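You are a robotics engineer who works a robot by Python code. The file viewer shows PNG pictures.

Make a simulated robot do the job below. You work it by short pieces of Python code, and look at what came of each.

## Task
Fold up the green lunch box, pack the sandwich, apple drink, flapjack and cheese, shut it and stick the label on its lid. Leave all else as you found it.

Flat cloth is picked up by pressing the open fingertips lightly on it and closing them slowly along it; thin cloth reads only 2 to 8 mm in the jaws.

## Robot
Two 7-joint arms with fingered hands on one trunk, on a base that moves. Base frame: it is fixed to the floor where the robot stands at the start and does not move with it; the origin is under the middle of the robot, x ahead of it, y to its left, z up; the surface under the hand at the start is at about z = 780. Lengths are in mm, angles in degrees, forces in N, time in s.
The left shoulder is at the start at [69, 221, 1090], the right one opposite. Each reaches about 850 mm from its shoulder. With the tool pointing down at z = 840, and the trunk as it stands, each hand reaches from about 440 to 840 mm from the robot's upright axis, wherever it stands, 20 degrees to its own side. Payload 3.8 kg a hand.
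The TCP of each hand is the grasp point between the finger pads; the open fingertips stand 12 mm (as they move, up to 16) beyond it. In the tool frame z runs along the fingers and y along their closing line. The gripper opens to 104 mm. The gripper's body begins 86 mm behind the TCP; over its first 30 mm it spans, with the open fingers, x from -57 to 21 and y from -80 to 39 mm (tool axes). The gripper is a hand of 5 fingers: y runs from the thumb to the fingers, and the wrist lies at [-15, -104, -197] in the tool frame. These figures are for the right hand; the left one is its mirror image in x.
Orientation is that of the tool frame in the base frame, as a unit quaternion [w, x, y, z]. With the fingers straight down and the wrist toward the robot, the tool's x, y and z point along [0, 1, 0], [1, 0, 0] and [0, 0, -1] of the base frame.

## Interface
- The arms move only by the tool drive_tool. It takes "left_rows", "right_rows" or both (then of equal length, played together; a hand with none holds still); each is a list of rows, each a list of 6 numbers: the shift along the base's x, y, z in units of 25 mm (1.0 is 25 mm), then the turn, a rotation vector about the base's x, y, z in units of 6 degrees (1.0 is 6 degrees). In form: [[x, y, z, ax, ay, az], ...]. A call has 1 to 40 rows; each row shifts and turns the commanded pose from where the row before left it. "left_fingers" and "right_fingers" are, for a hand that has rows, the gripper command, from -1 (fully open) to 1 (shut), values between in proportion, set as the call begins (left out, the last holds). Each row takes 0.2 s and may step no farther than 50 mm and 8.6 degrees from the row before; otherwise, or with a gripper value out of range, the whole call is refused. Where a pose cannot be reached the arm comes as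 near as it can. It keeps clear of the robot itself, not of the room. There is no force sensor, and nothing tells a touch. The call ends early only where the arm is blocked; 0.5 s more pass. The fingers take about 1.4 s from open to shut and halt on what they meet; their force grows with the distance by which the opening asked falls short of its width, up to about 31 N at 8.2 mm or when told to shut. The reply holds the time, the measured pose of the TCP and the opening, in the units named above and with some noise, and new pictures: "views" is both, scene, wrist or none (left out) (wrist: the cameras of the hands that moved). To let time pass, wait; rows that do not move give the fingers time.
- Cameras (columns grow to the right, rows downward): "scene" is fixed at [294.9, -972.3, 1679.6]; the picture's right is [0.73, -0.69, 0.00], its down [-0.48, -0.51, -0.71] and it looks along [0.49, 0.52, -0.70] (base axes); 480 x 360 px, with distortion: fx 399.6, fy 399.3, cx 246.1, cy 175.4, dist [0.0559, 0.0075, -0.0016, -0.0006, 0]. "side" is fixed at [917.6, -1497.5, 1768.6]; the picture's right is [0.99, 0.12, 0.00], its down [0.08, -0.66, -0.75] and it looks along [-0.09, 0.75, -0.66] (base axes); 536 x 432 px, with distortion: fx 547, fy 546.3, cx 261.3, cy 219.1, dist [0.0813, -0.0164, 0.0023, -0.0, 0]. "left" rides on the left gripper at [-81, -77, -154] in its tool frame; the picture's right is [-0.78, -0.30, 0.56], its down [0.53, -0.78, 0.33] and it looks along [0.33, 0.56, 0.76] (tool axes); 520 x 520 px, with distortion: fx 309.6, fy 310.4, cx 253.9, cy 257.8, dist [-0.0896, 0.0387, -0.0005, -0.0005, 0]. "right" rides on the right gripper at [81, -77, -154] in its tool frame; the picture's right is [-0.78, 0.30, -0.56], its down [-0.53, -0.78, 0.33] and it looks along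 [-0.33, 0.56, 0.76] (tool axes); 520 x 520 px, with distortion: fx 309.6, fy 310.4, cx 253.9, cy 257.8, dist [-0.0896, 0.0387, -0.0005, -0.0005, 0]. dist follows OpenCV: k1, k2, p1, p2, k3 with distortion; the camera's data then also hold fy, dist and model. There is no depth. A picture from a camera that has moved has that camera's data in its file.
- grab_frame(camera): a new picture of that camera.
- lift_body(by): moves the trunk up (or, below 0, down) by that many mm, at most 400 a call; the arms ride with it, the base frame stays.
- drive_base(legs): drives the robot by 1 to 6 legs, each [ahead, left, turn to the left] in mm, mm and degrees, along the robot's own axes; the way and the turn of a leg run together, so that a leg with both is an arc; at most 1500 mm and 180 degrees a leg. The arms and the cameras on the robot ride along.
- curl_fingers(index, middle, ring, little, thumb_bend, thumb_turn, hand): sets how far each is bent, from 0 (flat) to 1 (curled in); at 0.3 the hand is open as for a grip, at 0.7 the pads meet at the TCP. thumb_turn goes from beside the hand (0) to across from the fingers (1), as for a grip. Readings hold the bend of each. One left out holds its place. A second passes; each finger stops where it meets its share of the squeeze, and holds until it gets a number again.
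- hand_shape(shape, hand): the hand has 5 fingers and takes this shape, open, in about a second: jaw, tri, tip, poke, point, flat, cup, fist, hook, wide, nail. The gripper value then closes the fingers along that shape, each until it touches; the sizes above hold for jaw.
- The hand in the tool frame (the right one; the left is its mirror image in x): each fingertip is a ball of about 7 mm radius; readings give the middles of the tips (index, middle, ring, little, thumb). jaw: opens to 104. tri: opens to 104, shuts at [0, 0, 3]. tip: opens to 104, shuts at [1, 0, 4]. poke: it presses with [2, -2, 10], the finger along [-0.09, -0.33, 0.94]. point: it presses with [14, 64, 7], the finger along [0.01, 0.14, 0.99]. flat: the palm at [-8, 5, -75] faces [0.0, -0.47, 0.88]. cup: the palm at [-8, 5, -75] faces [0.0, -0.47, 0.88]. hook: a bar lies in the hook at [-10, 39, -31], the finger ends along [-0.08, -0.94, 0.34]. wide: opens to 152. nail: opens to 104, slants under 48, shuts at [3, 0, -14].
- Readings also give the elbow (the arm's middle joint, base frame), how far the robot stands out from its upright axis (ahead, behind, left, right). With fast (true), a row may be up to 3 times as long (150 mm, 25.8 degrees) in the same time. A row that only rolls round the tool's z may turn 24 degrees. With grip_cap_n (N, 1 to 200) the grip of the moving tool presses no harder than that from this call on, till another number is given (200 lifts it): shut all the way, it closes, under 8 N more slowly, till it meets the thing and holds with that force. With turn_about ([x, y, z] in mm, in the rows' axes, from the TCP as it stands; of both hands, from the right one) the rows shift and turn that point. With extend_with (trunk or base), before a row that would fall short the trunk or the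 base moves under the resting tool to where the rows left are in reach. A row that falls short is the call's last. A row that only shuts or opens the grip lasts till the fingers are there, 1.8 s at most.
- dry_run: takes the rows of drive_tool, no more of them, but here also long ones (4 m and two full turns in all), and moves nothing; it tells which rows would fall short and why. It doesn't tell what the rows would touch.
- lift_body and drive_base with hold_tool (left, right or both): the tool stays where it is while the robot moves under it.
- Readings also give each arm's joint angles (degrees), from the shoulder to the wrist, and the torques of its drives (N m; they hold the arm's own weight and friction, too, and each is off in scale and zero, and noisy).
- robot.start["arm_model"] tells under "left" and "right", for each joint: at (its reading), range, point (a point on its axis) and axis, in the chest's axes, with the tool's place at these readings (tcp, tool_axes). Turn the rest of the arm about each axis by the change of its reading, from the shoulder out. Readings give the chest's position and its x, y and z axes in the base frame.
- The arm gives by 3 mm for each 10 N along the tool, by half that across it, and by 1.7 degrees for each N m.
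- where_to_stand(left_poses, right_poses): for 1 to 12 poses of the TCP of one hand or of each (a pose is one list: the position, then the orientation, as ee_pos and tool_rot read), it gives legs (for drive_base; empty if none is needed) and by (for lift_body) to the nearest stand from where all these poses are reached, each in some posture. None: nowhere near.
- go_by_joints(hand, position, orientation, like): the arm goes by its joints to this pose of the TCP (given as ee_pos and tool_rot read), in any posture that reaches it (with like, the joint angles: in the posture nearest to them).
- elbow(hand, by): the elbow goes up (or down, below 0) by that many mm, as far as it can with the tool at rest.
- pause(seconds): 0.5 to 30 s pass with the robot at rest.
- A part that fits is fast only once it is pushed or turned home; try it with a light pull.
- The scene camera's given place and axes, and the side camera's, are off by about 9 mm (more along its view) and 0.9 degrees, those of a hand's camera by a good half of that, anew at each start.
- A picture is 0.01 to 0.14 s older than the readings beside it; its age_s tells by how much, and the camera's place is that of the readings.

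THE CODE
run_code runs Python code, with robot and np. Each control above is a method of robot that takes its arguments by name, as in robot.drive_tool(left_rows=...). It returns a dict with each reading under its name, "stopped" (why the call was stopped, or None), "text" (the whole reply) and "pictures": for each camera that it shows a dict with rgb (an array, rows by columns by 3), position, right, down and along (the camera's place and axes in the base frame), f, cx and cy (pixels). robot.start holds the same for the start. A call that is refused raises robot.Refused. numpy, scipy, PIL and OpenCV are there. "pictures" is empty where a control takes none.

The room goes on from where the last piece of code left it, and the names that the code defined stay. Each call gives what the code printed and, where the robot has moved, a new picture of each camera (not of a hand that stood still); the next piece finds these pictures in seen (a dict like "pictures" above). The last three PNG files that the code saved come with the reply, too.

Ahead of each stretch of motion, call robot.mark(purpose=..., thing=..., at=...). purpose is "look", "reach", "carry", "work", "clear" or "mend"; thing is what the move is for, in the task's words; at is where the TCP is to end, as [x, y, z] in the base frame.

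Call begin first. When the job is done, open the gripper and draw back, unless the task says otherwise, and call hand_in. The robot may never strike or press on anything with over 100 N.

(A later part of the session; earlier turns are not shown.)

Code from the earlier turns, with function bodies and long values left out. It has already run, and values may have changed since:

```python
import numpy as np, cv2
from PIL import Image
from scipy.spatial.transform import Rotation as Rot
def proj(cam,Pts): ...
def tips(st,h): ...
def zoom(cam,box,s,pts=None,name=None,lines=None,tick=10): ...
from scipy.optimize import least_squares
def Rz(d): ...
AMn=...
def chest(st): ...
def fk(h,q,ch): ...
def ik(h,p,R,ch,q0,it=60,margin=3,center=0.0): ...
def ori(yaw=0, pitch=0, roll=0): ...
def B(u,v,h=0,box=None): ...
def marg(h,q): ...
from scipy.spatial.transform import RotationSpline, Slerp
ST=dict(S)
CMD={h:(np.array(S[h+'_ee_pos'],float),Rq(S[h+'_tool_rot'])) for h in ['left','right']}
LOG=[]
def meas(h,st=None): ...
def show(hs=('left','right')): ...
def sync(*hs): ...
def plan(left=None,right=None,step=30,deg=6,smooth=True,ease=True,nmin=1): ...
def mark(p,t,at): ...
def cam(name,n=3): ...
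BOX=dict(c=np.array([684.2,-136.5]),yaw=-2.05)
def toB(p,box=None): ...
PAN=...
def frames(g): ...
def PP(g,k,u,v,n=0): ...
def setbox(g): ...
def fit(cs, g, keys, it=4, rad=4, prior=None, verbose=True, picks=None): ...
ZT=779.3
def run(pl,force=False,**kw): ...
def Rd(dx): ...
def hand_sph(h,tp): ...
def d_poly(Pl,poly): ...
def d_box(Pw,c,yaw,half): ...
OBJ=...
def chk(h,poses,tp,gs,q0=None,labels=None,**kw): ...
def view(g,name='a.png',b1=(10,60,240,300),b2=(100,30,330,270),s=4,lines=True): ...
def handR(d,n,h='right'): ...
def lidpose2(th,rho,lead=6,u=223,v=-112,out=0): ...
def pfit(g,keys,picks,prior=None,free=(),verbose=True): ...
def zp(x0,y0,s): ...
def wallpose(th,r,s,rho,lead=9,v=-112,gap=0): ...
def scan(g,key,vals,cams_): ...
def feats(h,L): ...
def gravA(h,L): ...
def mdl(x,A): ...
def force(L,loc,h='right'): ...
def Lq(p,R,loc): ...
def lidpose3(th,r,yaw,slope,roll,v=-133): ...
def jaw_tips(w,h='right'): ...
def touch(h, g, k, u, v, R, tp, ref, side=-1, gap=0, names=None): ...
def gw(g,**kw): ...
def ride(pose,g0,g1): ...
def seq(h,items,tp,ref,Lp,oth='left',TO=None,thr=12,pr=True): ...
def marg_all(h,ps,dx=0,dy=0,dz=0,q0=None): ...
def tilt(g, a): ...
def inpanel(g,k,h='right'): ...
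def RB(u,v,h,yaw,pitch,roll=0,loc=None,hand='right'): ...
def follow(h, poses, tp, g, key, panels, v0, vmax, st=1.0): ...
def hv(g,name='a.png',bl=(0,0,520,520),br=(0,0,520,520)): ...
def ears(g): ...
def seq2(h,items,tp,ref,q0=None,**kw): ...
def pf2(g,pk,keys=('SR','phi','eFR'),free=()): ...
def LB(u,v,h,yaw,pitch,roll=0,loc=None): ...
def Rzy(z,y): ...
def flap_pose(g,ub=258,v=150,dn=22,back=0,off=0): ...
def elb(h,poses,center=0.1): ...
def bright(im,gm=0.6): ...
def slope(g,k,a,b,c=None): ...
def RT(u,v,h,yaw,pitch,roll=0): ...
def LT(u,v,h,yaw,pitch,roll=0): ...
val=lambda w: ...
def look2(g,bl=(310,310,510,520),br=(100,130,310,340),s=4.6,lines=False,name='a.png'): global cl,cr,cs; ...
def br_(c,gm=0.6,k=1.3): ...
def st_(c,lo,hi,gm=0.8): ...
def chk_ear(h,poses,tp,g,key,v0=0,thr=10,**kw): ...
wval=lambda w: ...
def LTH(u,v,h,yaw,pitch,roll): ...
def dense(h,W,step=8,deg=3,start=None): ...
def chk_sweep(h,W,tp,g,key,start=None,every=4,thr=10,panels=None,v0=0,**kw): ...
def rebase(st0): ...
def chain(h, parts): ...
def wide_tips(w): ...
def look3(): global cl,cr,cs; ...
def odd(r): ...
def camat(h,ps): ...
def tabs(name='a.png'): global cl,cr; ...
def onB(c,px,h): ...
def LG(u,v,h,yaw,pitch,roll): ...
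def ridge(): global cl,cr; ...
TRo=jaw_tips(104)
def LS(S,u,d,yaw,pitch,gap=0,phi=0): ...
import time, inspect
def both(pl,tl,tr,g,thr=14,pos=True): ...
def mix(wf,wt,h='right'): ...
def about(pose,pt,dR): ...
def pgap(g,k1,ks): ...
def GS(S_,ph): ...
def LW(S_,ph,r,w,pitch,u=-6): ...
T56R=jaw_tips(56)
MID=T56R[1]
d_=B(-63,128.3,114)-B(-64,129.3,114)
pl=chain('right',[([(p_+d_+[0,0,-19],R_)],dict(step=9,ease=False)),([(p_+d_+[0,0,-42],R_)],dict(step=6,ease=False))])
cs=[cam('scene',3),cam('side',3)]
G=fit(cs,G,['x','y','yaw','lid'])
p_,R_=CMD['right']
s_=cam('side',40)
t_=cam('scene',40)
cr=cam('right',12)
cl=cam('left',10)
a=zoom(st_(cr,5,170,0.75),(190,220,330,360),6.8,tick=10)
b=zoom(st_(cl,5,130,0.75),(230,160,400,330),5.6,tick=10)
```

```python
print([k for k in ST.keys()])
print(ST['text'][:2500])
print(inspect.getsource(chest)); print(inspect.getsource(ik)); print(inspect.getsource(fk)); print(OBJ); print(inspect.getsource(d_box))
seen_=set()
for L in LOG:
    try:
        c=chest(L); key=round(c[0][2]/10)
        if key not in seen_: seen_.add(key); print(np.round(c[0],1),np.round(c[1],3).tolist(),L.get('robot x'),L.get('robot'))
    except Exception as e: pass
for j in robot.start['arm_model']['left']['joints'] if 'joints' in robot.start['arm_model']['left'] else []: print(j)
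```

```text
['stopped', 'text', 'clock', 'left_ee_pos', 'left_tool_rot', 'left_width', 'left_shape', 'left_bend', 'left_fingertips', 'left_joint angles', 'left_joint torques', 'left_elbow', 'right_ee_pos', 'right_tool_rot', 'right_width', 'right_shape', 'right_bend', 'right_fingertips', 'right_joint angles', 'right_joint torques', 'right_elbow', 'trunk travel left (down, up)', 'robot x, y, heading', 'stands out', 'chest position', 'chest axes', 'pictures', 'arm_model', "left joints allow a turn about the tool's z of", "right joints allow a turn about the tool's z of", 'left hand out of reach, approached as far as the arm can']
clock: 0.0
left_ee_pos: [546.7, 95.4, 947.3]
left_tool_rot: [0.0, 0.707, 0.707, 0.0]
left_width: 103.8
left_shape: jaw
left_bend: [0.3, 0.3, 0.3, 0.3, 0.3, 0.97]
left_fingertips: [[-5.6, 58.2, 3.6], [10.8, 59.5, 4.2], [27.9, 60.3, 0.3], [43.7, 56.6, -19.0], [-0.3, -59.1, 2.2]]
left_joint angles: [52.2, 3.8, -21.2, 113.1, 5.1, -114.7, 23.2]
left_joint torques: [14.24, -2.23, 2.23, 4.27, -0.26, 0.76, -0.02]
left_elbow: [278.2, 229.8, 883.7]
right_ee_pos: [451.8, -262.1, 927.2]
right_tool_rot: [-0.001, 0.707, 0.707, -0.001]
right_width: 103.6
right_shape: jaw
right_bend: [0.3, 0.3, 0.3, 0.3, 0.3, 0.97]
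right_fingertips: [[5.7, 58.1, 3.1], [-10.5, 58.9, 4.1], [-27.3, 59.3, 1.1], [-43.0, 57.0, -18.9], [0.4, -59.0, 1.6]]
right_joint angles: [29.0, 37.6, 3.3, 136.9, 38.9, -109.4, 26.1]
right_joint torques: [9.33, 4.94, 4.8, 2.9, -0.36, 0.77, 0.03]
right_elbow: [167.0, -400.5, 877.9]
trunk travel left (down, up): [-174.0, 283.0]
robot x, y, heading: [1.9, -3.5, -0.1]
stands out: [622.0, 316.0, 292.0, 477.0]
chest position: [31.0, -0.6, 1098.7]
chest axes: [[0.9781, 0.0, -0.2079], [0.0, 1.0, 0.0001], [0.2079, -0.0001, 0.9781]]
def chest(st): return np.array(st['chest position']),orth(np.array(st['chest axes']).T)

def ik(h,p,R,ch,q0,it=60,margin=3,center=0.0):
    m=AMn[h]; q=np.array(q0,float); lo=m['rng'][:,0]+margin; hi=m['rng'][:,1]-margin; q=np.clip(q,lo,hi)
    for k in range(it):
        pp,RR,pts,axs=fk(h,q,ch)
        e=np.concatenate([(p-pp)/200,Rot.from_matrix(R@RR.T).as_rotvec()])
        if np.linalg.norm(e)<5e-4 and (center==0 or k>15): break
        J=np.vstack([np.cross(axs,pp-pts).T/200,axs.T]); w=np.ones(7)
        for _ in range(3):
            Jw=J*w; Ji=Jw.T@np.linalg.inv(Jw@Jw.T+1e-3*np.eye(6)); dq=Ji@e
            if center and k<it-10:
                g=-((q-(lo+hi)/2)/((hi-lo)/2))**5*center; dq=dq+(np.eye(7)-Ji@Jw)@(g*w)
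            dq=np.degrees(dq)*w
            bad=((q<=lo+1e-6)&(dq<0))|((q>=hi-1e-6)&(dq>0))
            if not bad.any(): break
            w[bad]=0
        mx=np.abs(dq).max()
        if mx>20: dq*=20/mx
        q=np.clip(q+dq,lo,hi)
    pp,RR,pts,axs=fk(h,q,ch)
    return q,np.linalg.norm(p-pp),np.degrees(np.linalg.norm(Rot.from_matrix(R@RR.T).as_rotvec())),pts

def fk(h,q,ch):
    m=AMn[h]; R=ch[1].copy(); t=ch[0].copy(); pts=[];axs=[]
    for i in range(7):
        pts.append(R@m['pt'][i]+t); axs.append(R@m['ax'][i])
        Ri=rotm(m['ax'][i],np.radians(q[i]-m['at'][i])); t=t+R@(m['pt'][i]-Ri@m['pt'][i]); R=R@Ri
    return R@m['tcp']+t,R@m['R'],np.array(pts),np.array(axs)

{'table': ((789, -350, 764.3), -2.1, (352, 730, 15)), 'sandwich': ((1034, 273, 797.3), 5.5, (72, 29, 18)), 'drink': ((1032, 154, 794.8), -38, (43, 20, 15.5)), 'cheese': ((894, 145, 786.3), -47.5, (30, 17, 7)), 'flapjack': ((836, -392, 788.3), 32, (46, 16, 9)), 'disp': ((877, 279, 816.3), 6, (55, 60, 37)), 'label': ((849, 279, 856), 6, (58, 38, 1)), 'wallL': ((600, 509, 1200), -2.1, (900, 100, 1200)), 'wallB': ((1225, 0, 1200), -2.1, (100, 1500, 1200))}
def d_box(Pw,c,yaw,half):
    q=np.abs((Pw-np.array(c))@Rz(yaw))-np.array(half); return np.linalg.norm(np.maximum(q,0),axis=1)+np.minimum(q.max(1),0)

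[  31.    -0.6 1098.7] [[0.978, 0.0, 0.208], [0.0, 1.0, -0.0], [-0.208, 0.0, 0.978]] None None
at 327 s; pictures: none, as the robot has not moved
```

```python
print(AMn['left']['rng'].tolist(),AMn['right']['rng'].tolist())
print(ST['robot x, y, heading'],ST['stands out'],chest(ST)[0])
s_=cam('side',20); t_=cam('scene',20)
def boxlines(c,yaw,half):
    R=Rz(yaw); c=np.array(c,float); L=[]
    for z in (-1,1): L.append([c+R@(np.array(half)*[x,y,z]) for x,y in ((1,1),(1,-1),(-1,-1),(-1,1),(1,1))])
    for x,y in ((1,1),(1,-1),(-1,-1),(-1,1)): L.append([c+R@(np.array(half)*[x,y,z]) for z in (-1,1)])
    return L
LN=sum([boxlines(*OBJ[k]) for k in ('sandwich','drink','cheese','flapjack','disp')],[])
a=zoom(s_,(285,65,395,140),8.5,tick=10); b=zoom(t_,(98,55,208,130),8.5,tick=10)
a2=zoom(s_,(285,65,395,140),8.5,tick=10,lines=LN); b2=zoom(t_,(98,55,208,130),8.5,tick=10,lines=LN)
Image.fromarray(np.vstack([np.hstack([a,b]),np.hstack([a2,b2])])).save('a.png')
a=zoom(t_,(285,120,480,335),5,tick=10); Image.fromarray(a).save('b.png')
```

```text
[[-66.0, 170.0], [-23.0, 147.0], [-147.0, 147.0], [2.0, 144.0], [-164.0, 164.0], [-115.0, 115.0], [-172.0, 172.0]] [[-66.0, 170.0], [-23.0, 147.0], [-147.0, 147.0], [2.0, 144.0], [-164.0, 164.0], [-115.0, 115.0], [-172.0, 172.0]]
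[-26.8, -246.6, 0.0] [590.0, 356.0, 464.0, 344.0] [   3.9 -245.7 1099.3]
at 327 s; pictures: a.png, b.png
```

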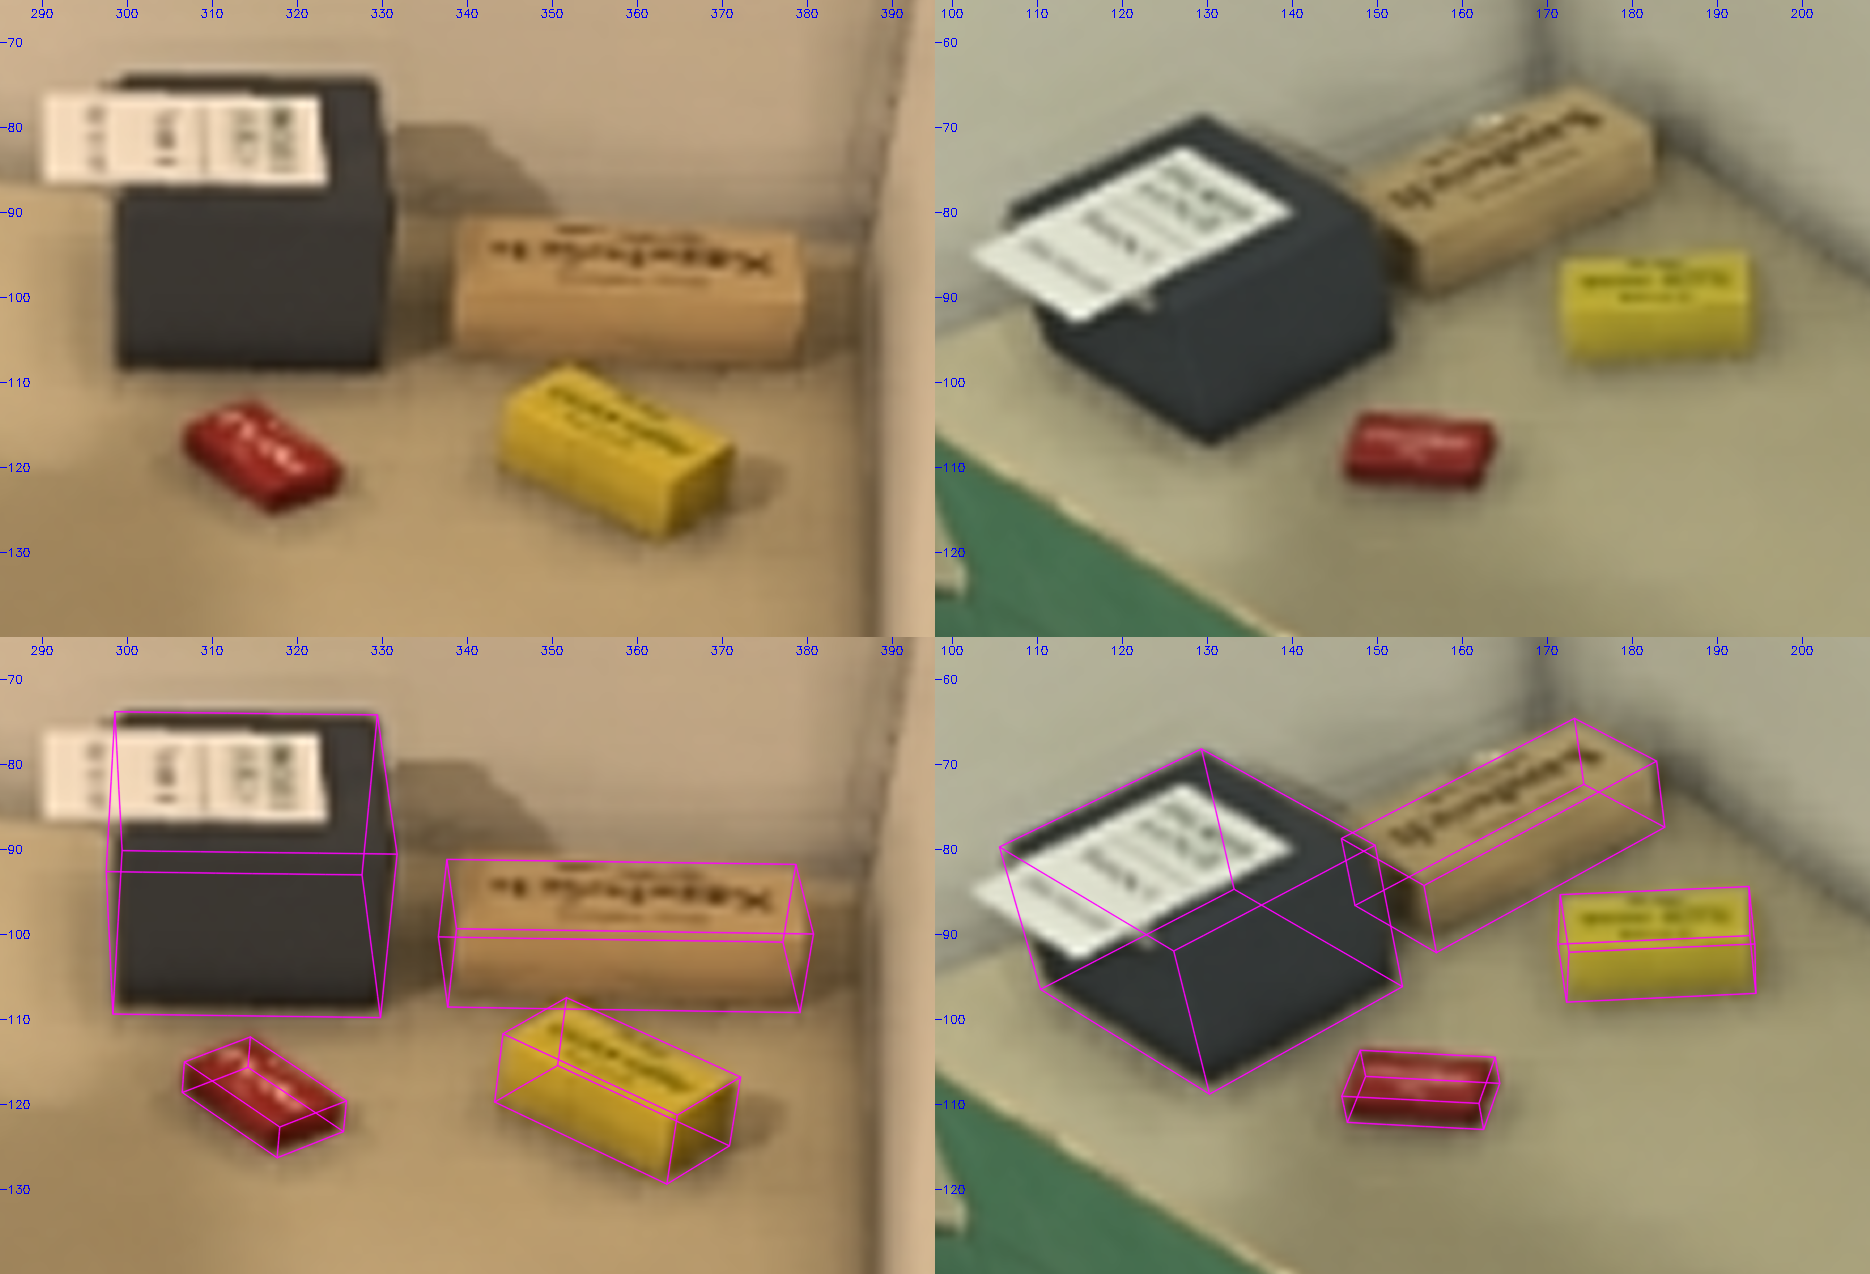

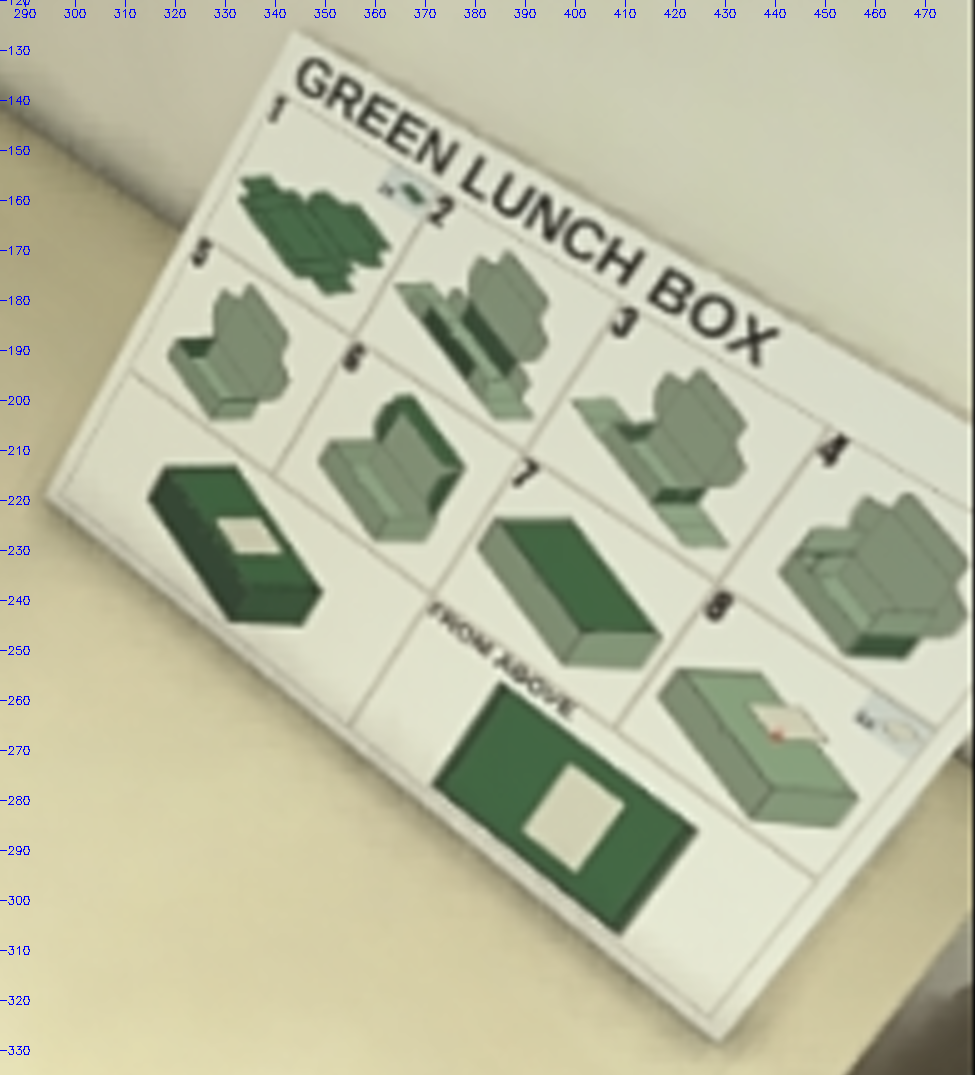

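```python
bx,by_,hd=ST['robot x, y, heading']
def rb(x,y,z): return np.array([bx+x,by_+y,z])
LN=[[rb(185,135,z),rb(185,-135,z),rb(-100,-135,z)] for z in (749,779,850)]+[[rb(0,0,300),rb(0,0,1100)]]
a=zoom(st_(s_,0,230,0.7),(0,20,170,400),3.2,tick=20); b=zoom(st_(s_,0,230,0.7),(0,20,170,400),3.2,tick=20,lines=LN)
Image.fromarray(np.hstack([a,b])).save('a.png')
a=zoom(st_(t_,0,230,0.7),(0,150,200,360),4.5,tick=20,lines=LN); Image.fromarray(a).save('b.png')
```

```text
at 327 s; pictures: a.png, b.png
```

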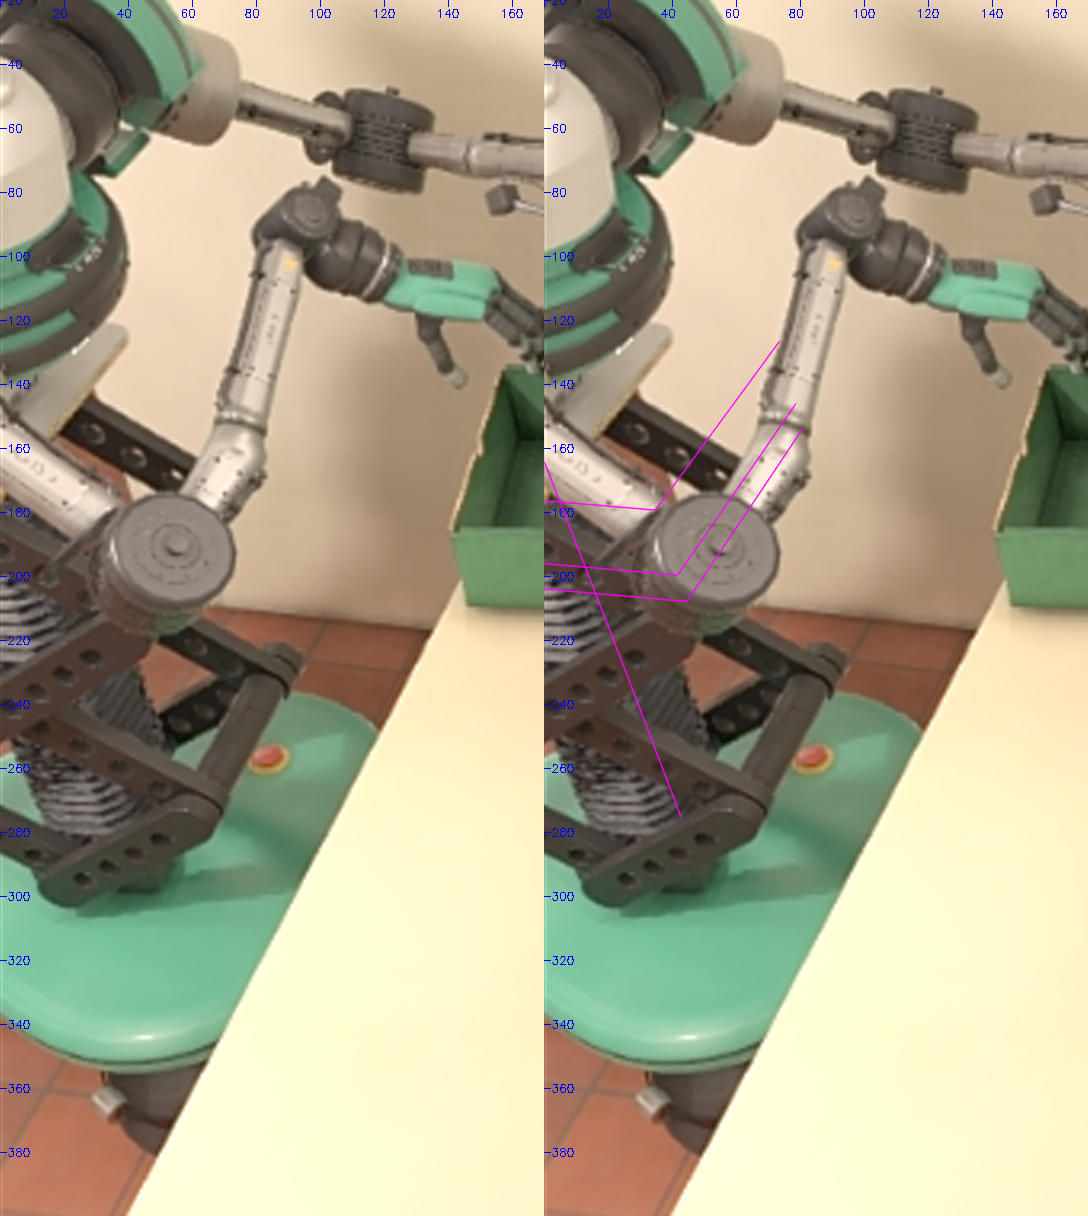

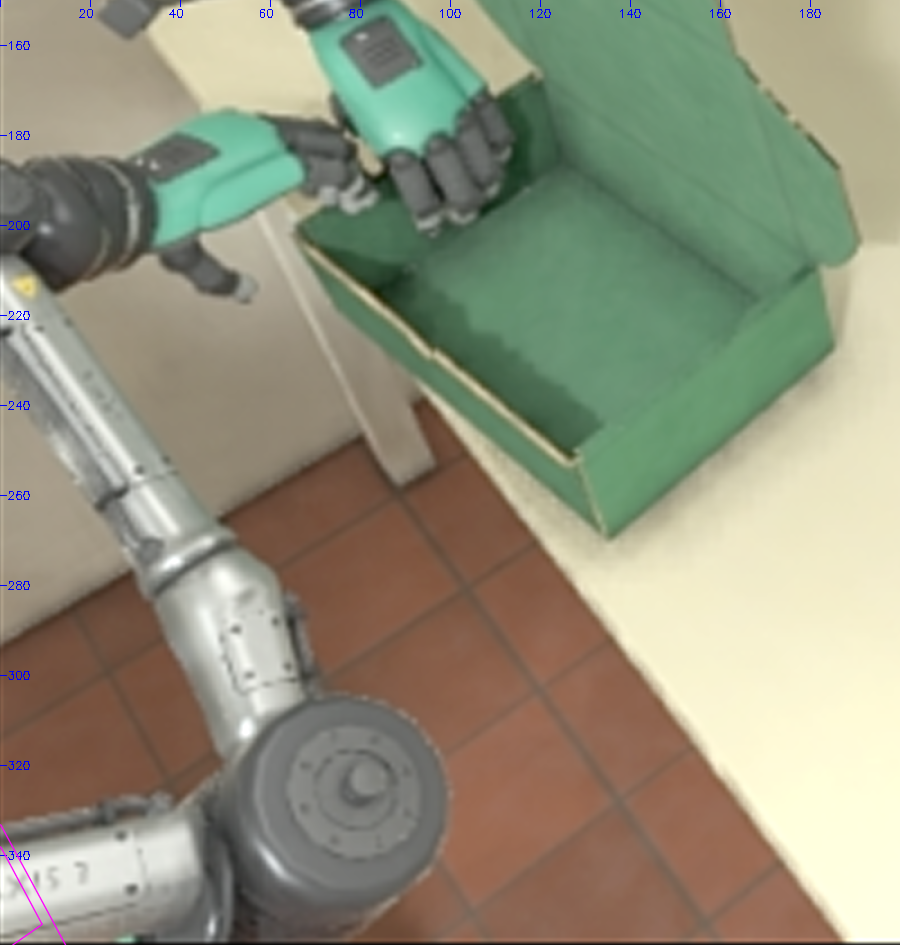

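```python
C0=chest(ST)[1]
def chst(x,y,hd,dz=0): return (np.array([x,y,1099.+dz])+Rz(hd)@[31,0,0],Rz(hd)@C0)
OBJ['board']=((955,-800,913),0,(75,240,134))
def grasp(k,yawoff,h,pitch=0,roll=0,along=0):
    c,yw,hf=OBJ[k]; return (np.array([c[0],c[1],ZT+h])+Rz(yw)@[along,0,0],ori(yw+yawoff,pitch,roll))
def solve(h,ps,ch,q0,steps=8,p0=None):
    q=np.array(q0,float); pp,RR,_,_=fk(h,q,ch)
    sl=Slerp([0,1],Rot.from_matrix([RR,ps[1]]))
    for f in np.linspace(0,1,steps+1)[1:]:
        q,ep,er,pts=ik(h,pp+(ps[0]-pp)*f,sl(f).as_matrix(),ch,q,it=25 if f<1 else 60,margin=1,center=0.1)
    return q,ep,er,pts
def clr(h,pose,tp,g,pts,thr=15,skip=()):
    P_,rr,nm=hand_sph(h,tp); W=pose[0]+P_@pose[1].T
    ex=[(pts[3],58,'elbow')]+[(pts[4]+(pts[5]-pts[4])*t,26,'forearm') for t in np.linspace(0,1,7)]+[(pts[1]+(pts[3]-pts[1])*t,35,'upper') for t in (0.4,0.6,0.8)]
    W=np.vstack([W,[e[0] for e in ex]]); rr=np.r_[rr,[e[1] for e in ex]]; nm=nm+[e[2] for e in ex]; out={}; Fm=frames(g)
    for k in PAN:
        if k[0]!='e' and k[0]!='t' or k=='tuck': out[k]=d_poly((W-Fm[k][1])@Fm[k][0],PAN[k][3])-rr-1.3
    for k,v in OBJ.items(): out[k]=d_box(W,*v)-rr
    return ' '.join('%s/%s:%.0f'%(k,nm[v.argmin()],v.min()) for k,v in out.items() if v.min()<thr and k not in skip)
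QL0=[52,15,-21,100,5,-105,23]; QR0=[52,15,-21,100,5,-105,23]
def test(h,ps,ch,g,tp,q0=None,lab='',thr=15,skip=()):
    q,ep,er,pts=solve(h,ps,ch,q0 if q0 is not None else QL0)
    print(lab,'ok' if ep<1.5 and er<1 else 'SHORT %.0f %.0f'%(ep,er),'m%d(j%d)'%marg(h,q),np.round(q).astype(int).tolist(),'d%.0f'%np.linalg.norm(pts[5]-pts[1]),'elb',np.round(pts[3]).astype(int).tolist(),clr(h,ps,tp,g,pts,thr,skip)); return q
gB=gw(G,x=715,y=-115,yaw=-15,SL=90,tL=90,IL=90,eFL=91,eKL=91)
for st in ((218,0,-22),(205,20,-28)):
    ch=chst(*st); print('stand',st,'shoulders',np.round(fk('left',QL0,ch)[2][1]),np.round(fk('right',QL0,ch)[2][1]))
    for al,ro,pi in ((-15,0,0),(-15,-15,0),(-15,15,0),(-20,-15,8)):
        test('left',grasp('sandwich',90,20,pi,ro,al),ch,gB,jaw_tips(84,'left'),lab='sandwich %s'%((al,ro,pi),),skip=('sandwich',))
    for yo,ro,pi in ((0,0,0),(0,0,6),(90,0,10),(90,-12,10)):
        test('left',grasp('drink',yo,18,pi,ro),ch,gB,jaw_tips(104 if yo==0 else 64,'left'),lab='drink %s'%((yo,ro,pi),),skip=('drink',))
    for yo in (0,90): test('left',grasp('cheese',yo,14,0,0),ch,gB,jaw_tips(84 if yo==0 else 60,'left'),lab='cheese %s'%yo,skip=('cheese',))
    for yo,pi in ((0,0),(0,4),(-90,10),(90,0)): test('right',grasp('flapjack',yo,15,pi,0),ch,gB,jaw_tips(104 if yo==0 else 56),lab='flapjack %s'%((yo,pi),),skip=('flapjack',))
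```

```text
stand (218, 0, -22) shoulders [ 366.  179. 1091.] [ 200. -231. 1091.]
sandwich (-15, 0, 0) SHORT 26 4 m20(j6) [76, 18, 12, 30, -39, -94, 92] d614 elb [644, 171, 997] table/mid8:6 wallB/cam:-5
sandwich (-15, -15, 0) ok m28(j6) [71, 15, 17, 37, -45, -87, 99] d607 elb [635, 162, 975] table/ring8:2 disp/palm:11
sandwich (-15, 15, 0) SHORT 70 5 m4(j4) [89, 21, 1, 7, -30, -98, 88] d622 elb [658, 172, 1063] table/idx8:6 wallB/cam:-44
sandwich (-20, -15, 8) ok m27(j6) [73, 14, 16, 31, -54, -87, 104] d613 elb [637, 152, 982] table/th8:2 drink/th6:11 disp/palm:6
drink (0, 0, 0) ok m37(j4) [69, 36, -20, 40, 56, -65, -36] d603 elb [630, 248, 984] table/mid8:7
drink (0, 0, 6) ok m45(j4) [62, 38, -15, 48, 60, -61, -36] d591 elb [615, 265, 962] table/th8:2
drink (90, 0, 10) ok m32(j6) [66, 16, -11, 45, -26, -83, 70] d595 elb [622, 153, 951] dL/forearm:13 table/th8:-2
drink (90, -12, 10) ok m35(j6) [56, 17, -7, 61, -24, -79, 75] d565 elb [598, 176, 911] table/th8:-2
cheese 0 ok m49(j6) [33, 56, -13, 90, 70, -65, -20] d482 elb [538, 368, 946] table/mid8:0 wallL/elbow:-14
cheese 90 ok m12(j6) [37, 22, -5, 95, -11, -102, 59] d462 elb [538, 222, 858] dL/wrist:1 table/mid8:-1 disp/lit5:8
flapjack (0, 0) ok m32(j4) [78, 12, -38, 35, 66, -67, -49] d609 elb [438, -373, 995] table/mid8:4
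flapjack (0, 4) ok m37(j2) [74, 14, -35, 40, 67, -66, -49] d603 elb [426, -382, 980] table/th8:1
flapjack (-90, 10) ok m27(j2) [64, 4, -40, 60, -9, -82, 67] d566 elb [426, -326, 930] lid/wrist:-18 dR/wrist:-49 table/th8:-5
flapjack (90, 0) SHORT 120 10 m1(j4) [96, 0, -55, 3, 70, -109, -138] d621 elb [480, -316, 1078] table/mid8:-0
stand (205, 20, -28) shoulders [ 371.  182. 1091.] [ 163. -208. 1091.]
sandwich (-15, 0, 0) SHORT 26 2 m1(j4) [90, 26, 14, 3, -44, -87, 99] d621 elb [663, 179, 1068] table/mid8:6 wallB/cam:-5
sandwich (-15, -15, 0) ok m27(j6) [69, 18, 25, 40, -49, -87, 97] d603 elb [635, 157, 966] table/ring8:2 disp/palm:11
sandwich (-15, 15, 0) SHORT 71 5 m9(j6) [79, 25, 8, 23, -32, -105, 83] d619 elb [655, 177, 1018] table/idx8:6 wallB/cam:-44
sandwich (-20, -15, 8) ok m27(j6) [71, 17, 23, 35, -58, -88, 102] d609 elb [637, 148, 972] table/th8:2 drink/th6:11 disp/palm:6
drink (0, 0, 0) ok m41(j4) [64, 42, -16, 44, 57, -65, -33] d598 elb [631, 257, 978] table/mid8:7
drink (0, 0, 6) ok m48(j4) [57, 43, -11, 51, 60, -61, -34] d586 elb [616, 274, 959] table/th8:2
drink (90, 0, 10) ok m31(j6) [64, 19, -5, 48, -28, -83, 69] d591 elb [623, 153, 944] dL/forearm:12 table/th8:-2
drink (90, -12, 10) ok m35(j6) [53, 20, 0, 63, -25, -80, 74] d561 elb [598, 175, 906] table/th8:-2
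cheese 0 ok m51(j6) [23, 61, -4, 91, 72, -63, -18] d477 elb [542, 378, 955] table/mid8:0 wallL/elbow:-25
cheese 90 ok m12(j6) [34, 23, 2, 96, -13, -103, 58] d458 elb [539, 221, 854] dL/wrist:1 table/mid8:-1 disp/lit5:8
flapjack (0, 0) SHORT 38 2 m24(j4) [82, 4, -44, 27, 69, -65, -52] d617 elb [412, -340, 1011] table/mid8:4
flapjack (0, 4) SHORT 28 1 m1(j4) [90, -4, -38, 3, 74, -61, -68] d621 elb [435, -311, 1056] table/th8:1
flapjack (-90, 10) ok m17(j2) [75, -5, -49, 38, -3, -72, 69] d605 elb [421, -291, 980] lid/wrist:-18 dR/wrist:-49 table/th8:-5
flapjack (90, 0) SHORT 158 14 m1(j4) [96, -5, -55, 3, 66, -108, -139] d621 elb [442, -298, 1080] table/mid8:-0
at 327 s; pictures: none, as the robot has not moved
```

```python
a=zoom(st_(s_,0,200,0.6),(0,110,120,310),5.5,tick=10); Image.fromarray(a).save('a.png')
def symbar(c,pn,pf):
    f=lambda x:np.r_[proj(c,np.array([[bx+x[0],by_-x[1],x[2]]]))[0]-pn,proj(c,np.array([[bx+x[0],by_+x[1],x[2]]]))[0]-pf]
    s=least_squares(f,[180,135,500]); return np.round(s.x),np.round(s.fun,1)
print('lower bar',symbar(s_,(63,277),(88,228)))
for z in (650,700,750,800,850,900):
    print(z,np.round(proj(s_,np.array([rb(175,110,z),rb(175,-110,z),rb(100,110,z),rb(0,110,z),rb(0,-110,z)]))).tolist())
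```

```text
lower bar (array([153., 116., 439.]), array([-0.8, -0.5,  0.9,  0.5]))
650 [[81.0, 183.0], [53.0, 228.0], [59.0, 181.0], [29.0, 178.0], [-4.0, 222.0]]
700 [[78.0, 171.0], [49.0, 215.0], [55.0, 169.0], [25.0, 166.0], [-9.0, 210.0]]
750 [[75.0, 158.0], [45.0, 202.0], [51.0, 156.0], [21.0, 153.0], [-15.0, 196.0]]
800 [[71.0, 145.0], [40.0, 188.0], [47.0, 143.0], [16.0, 140.0], [-21.0, 183.0]]
850 [[67.0, 131.0], [35.0, 174.0], [43.0, 129.0], [11.0, 126.0], [-27.0, 168.0]]
900 [[63.0, 116.0], [30.0, 158.0], [38.0, 114.0], [6.0, 112.0], [-34.0, 153.0]]
at 327 s; pictures: a.png
```

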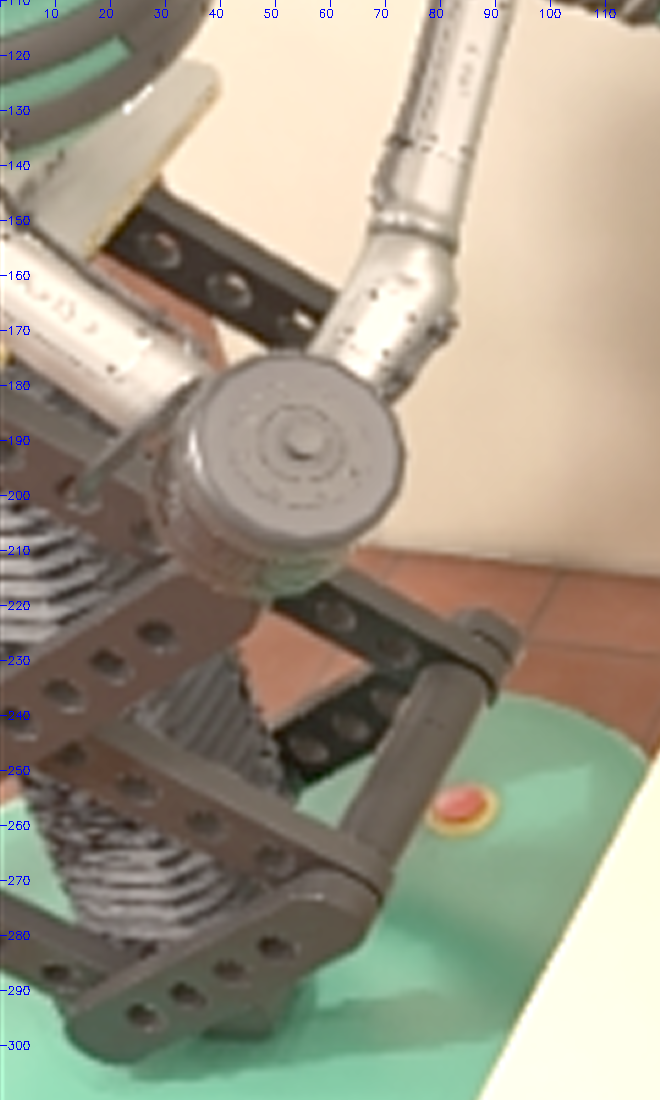

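```python
cs=[cam('scene',3),cam('side',3)]; G=fit(cs,G,['x','y','yaw','lid']); setbox(G); by=BOX['yaw']
TLn=np.array(ST['left_fingertips']); plm=meas('left')
TAB=np.array([B(-60,123,3),B(-31,123,3),B(31,123,3),B(60,123,3)])
for a_ in [(-75,-120,135,50,0),(-60,-100,120,50,0),(-45,-80,115,50,0),(-45,-60,110,50,0),(-55,-100,115,55,5),(-40,-110,115,60,0)]:
    ps=RT(*a_); c=camat('right',ps); pos=toB(c['position'])
    print(a_,np.round(proj(c,TAB)).tolist(),'cam',np.round(pos),'h over front wall',[round(float(3+(pos[2]-3)*(-92-u)/(pos[0]-u))) for u in (-60,-31)],end=' ')
    chk('right',[ps],TRo,G,thr=30,other=('left',plm,TLn))
```

```text
467 edge pts, med 0.5 {'x': 532.1, 'y': -251.2, 'yaw': 6.9, 'lid': 8.7}
(-75, -120, 135, 50, 0) [[151.0, 123.0], [175.0, 127.0], [219.0, 134.0], [237.0, 137.0]] cam [-188. -126.  287.] h over front wall [74, 113] 0 ok m29(j4) 
(-60, -100, 120, 50, 0) [[145.0, 127.0], [170.0, 131.0], [218.0, 138.0], [237.0, 141.0]] cam [-173. -106.  272.] h over front wall [79, 118] 0 ok m32(j4) 
(-45, -80, 115, 50, 0) [[135.0, 138.0], [162.0, 141.0], [213.0, 148.0], [233.0, 151.0]] cam [-158.  -86.  267.] h over front wall [89, 129] 0 ok m35(j4) F/th8:28 eFR/th8:29 SR/th8:24 tR/th8:24 IR/th8:24
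(-45, -60, 110, 50, 0) [[139.0, 152.0], [167.0, 155.0], [219.0, 160.0], [239.0, 163.0]] cam [-158.  -66.  262.] h over front wall [87, 127] 0 ok m35(j4) F/th8:23 SR/th8:29 tR/th8:25 IR/th8:25
(-55, -100, 115, 55, 5) [[150.0, 140.0], [175.0, 146.0], [220.0, 157.0], [239.0, 161.0]] cam [-175. -127.  260.] h over front wall [74, 112] 0 ok m33(j4) F/th8:26 eFR/th8:29 SR/th8:24 tR/th8:24 IR/th8:28
(-40, -110, 115, 60, 0) [[163.0, 119.0], [188.0, 127.0], [234.0, 142.0], [253.0, 148.0]] cam [-151. -136.  267.] h over front wall [96, 138] 0 ok m40(j6)
at 327 s; pictures: none, as the robot has not moved
```

```python
p_,R_=CMD['right']
pl=chain('right',[([(p_+[0,0,46],R_)],dict(step=16,ease=False)),([RT(-88,70,130,26,7),RT(-45,-85,120,52,0)],dict(step=32,deg=6))])
chk('right',pl['right'][2:],T56R,G,thr=14,other=('left',plm,TLn))
mark('clear','green lunch box, top of the left side wall',pl['right'][-1][0])
r=run(pl)
show(); print('F',force(ST,[0,0,3],'left')[0])
cs=[cam('scene',3),cam('side',3)]; g_=fit(cs,G,['x','y','yaw','lid','rx','z']); G=fit(cs,G,['x','y','yaw','lid']); setbox(G); by=BOX['yaw']
cr=cam('right',24); cl=cam('left',6)
a=zoom(st_(cr,5,110,0.7),(110,50,290,170),10,tick=10); b=zoom(st_(cr,5,110,0.7),(110,120,290,170),10,tick=10,pts=[B(-60,123,3),B(-31,123,3),B(31,123,3),B(60,123,3)])
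Image.fromarray(np.vstack([a,b])).save('a.png')
```

```text
0 ok m18(j6) other/mid6:9
1 ok m21(j6) other/mid6:9
2 ok m22(j4) other/mid7:13
3 ok m21(j4) 
4 ok m22(j4) 
5 ok m23(j4) 
6 ok m26(j4) 
7 ok m29(j4) 
8 ok m34(j4) 
9 ok m36(j4) 
left tcp [ 505.4 -124.9  812.7] err [-0.6 -1.7  2.4] rot err [ 0.1 -0.1 -0. ] w 10.2 wide bend [0.67, 0.69, 0.69, 0.7, 0.67, 1.0] 
   q [58.8, 38.0, -42.5, 90.8, 86.1, -82.9, -53.3] tq [13.19, 1.89, 4.88, 2.65, 0.11, 0.16, -0.09] elb [241.7, 141.6, 939.6]
right tcp [ 496.7 -340.1  900.8] err [-1.   0.9  1.5] rot err [ 0.  -0.3 -0. ] w 55.6 jaw bend [0.49, 0.48, 0.49, 0.48, 0.49, 1.0] 
   q [60.2, 39.0, -37.6, 108.7, 70.6, -82.3, -9.7] tq [14.74, 0.88, 7.03, 3.07, 0.02, 0.74, 0.07] elb [240.4, -640.5, 948.4]
F [ 0.4  0.2 -5. ]
452 edge pts, med 0.27 {'x': 532.1, 'y': -254.4, 'yaw': 6.7, 'lid': 9.0, 'rx': 1.4, 'z': 781.9}
443 edge pts, med 0.26 {'x': 532.2, 'y': -256.1, 'yaw': 6.7, 'lid': 8.9}
at 330 s; pictures: scene, right, side, a.png
```

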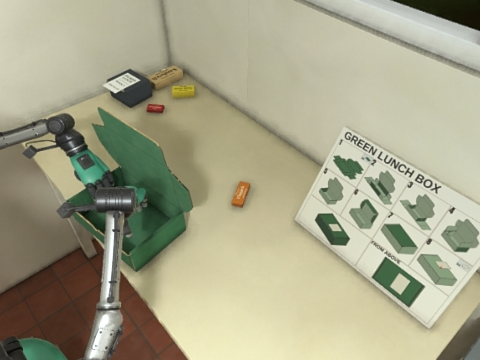

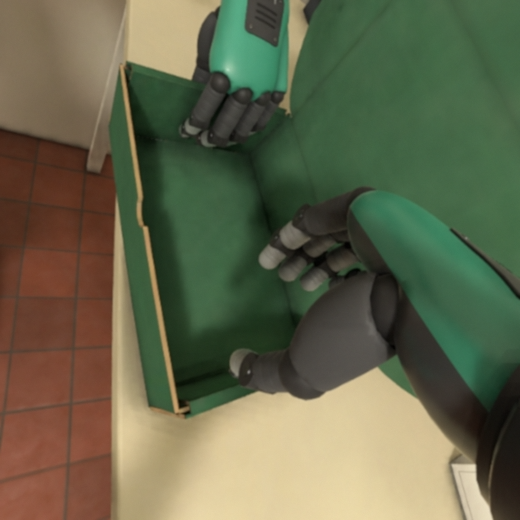

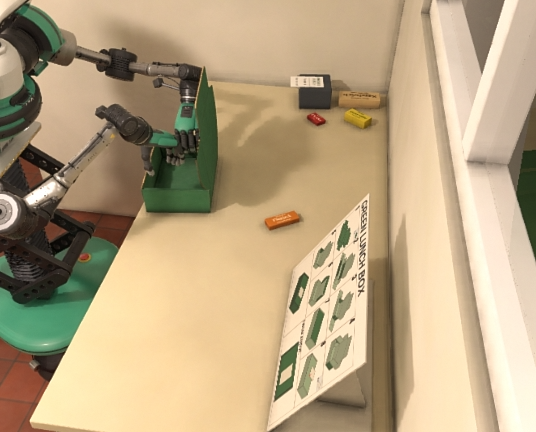

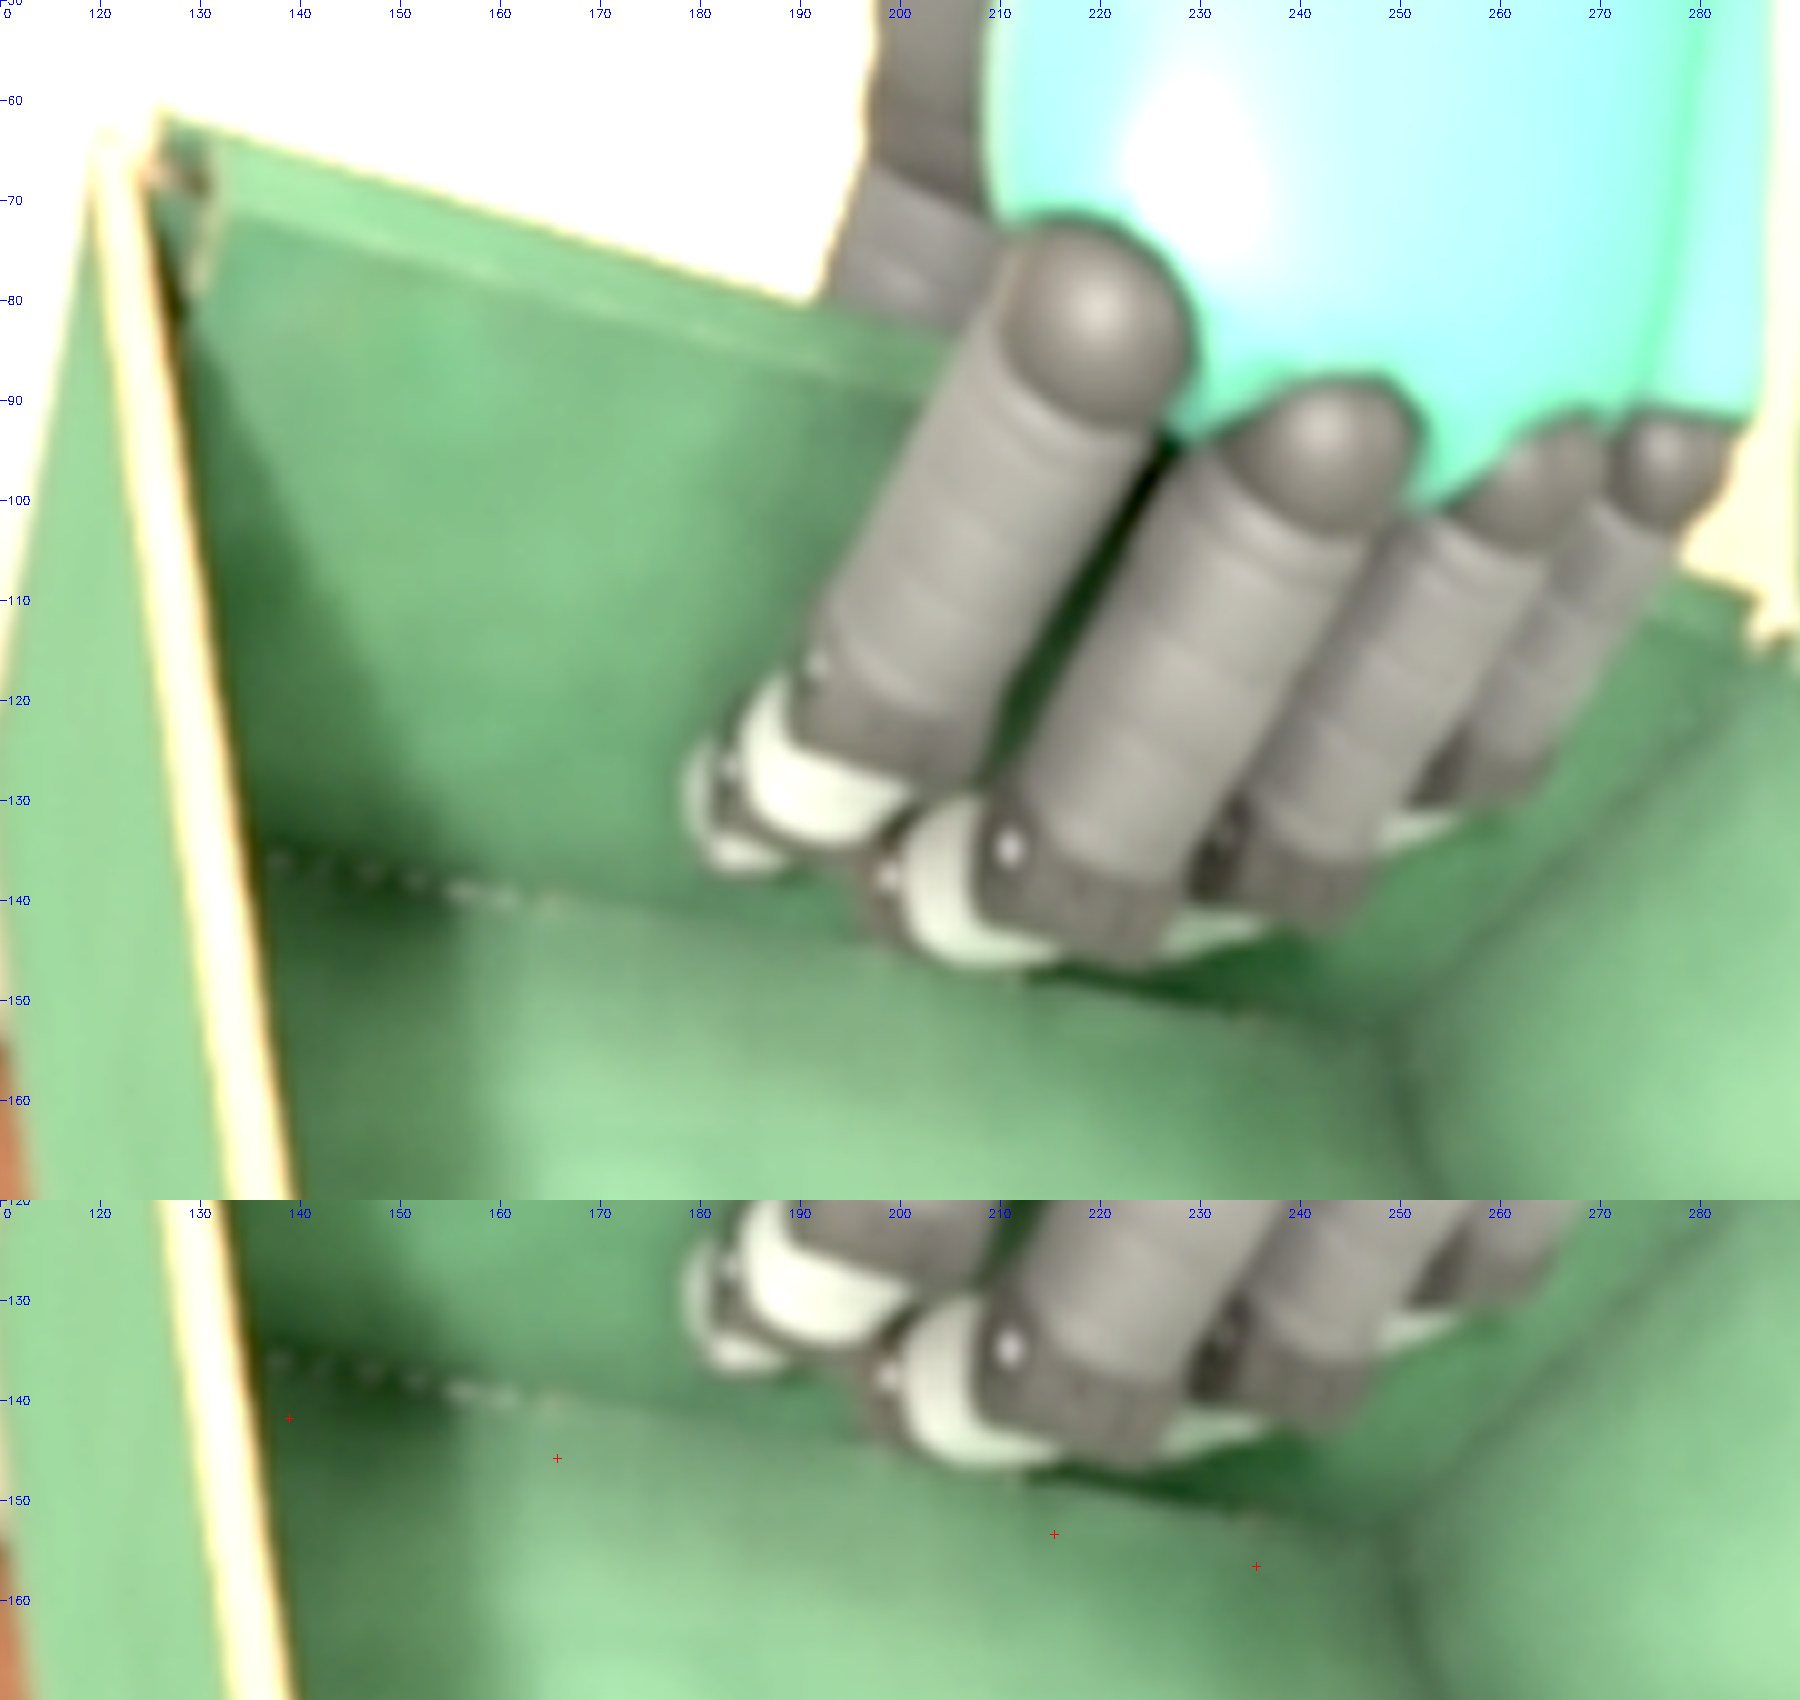

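```python
cr=cam('right',60)
A=cr['rgb'].astype(float)
print(A.dtype,cr['rgb'].dtype)
rat=(A[...,0]+A[...,2]+6)/(2*A[...,1]+6)
im=np.clip((rat-0.45)/0.4,0,1)*255; c3=dict(cr); c3['rgb']=np.uint8(np.dstack([im]*3))
a=zoom(c3,(125,125,255,165),14,tick=5); b=zoom(st_(cr,8,80,0.8),(125,125,255,165),14,tick=5)
Image.fromarray(np.vstack([a,b])).save('a.png')
```

```text
float64 uint8
at 330 s; pictures: a.png
```

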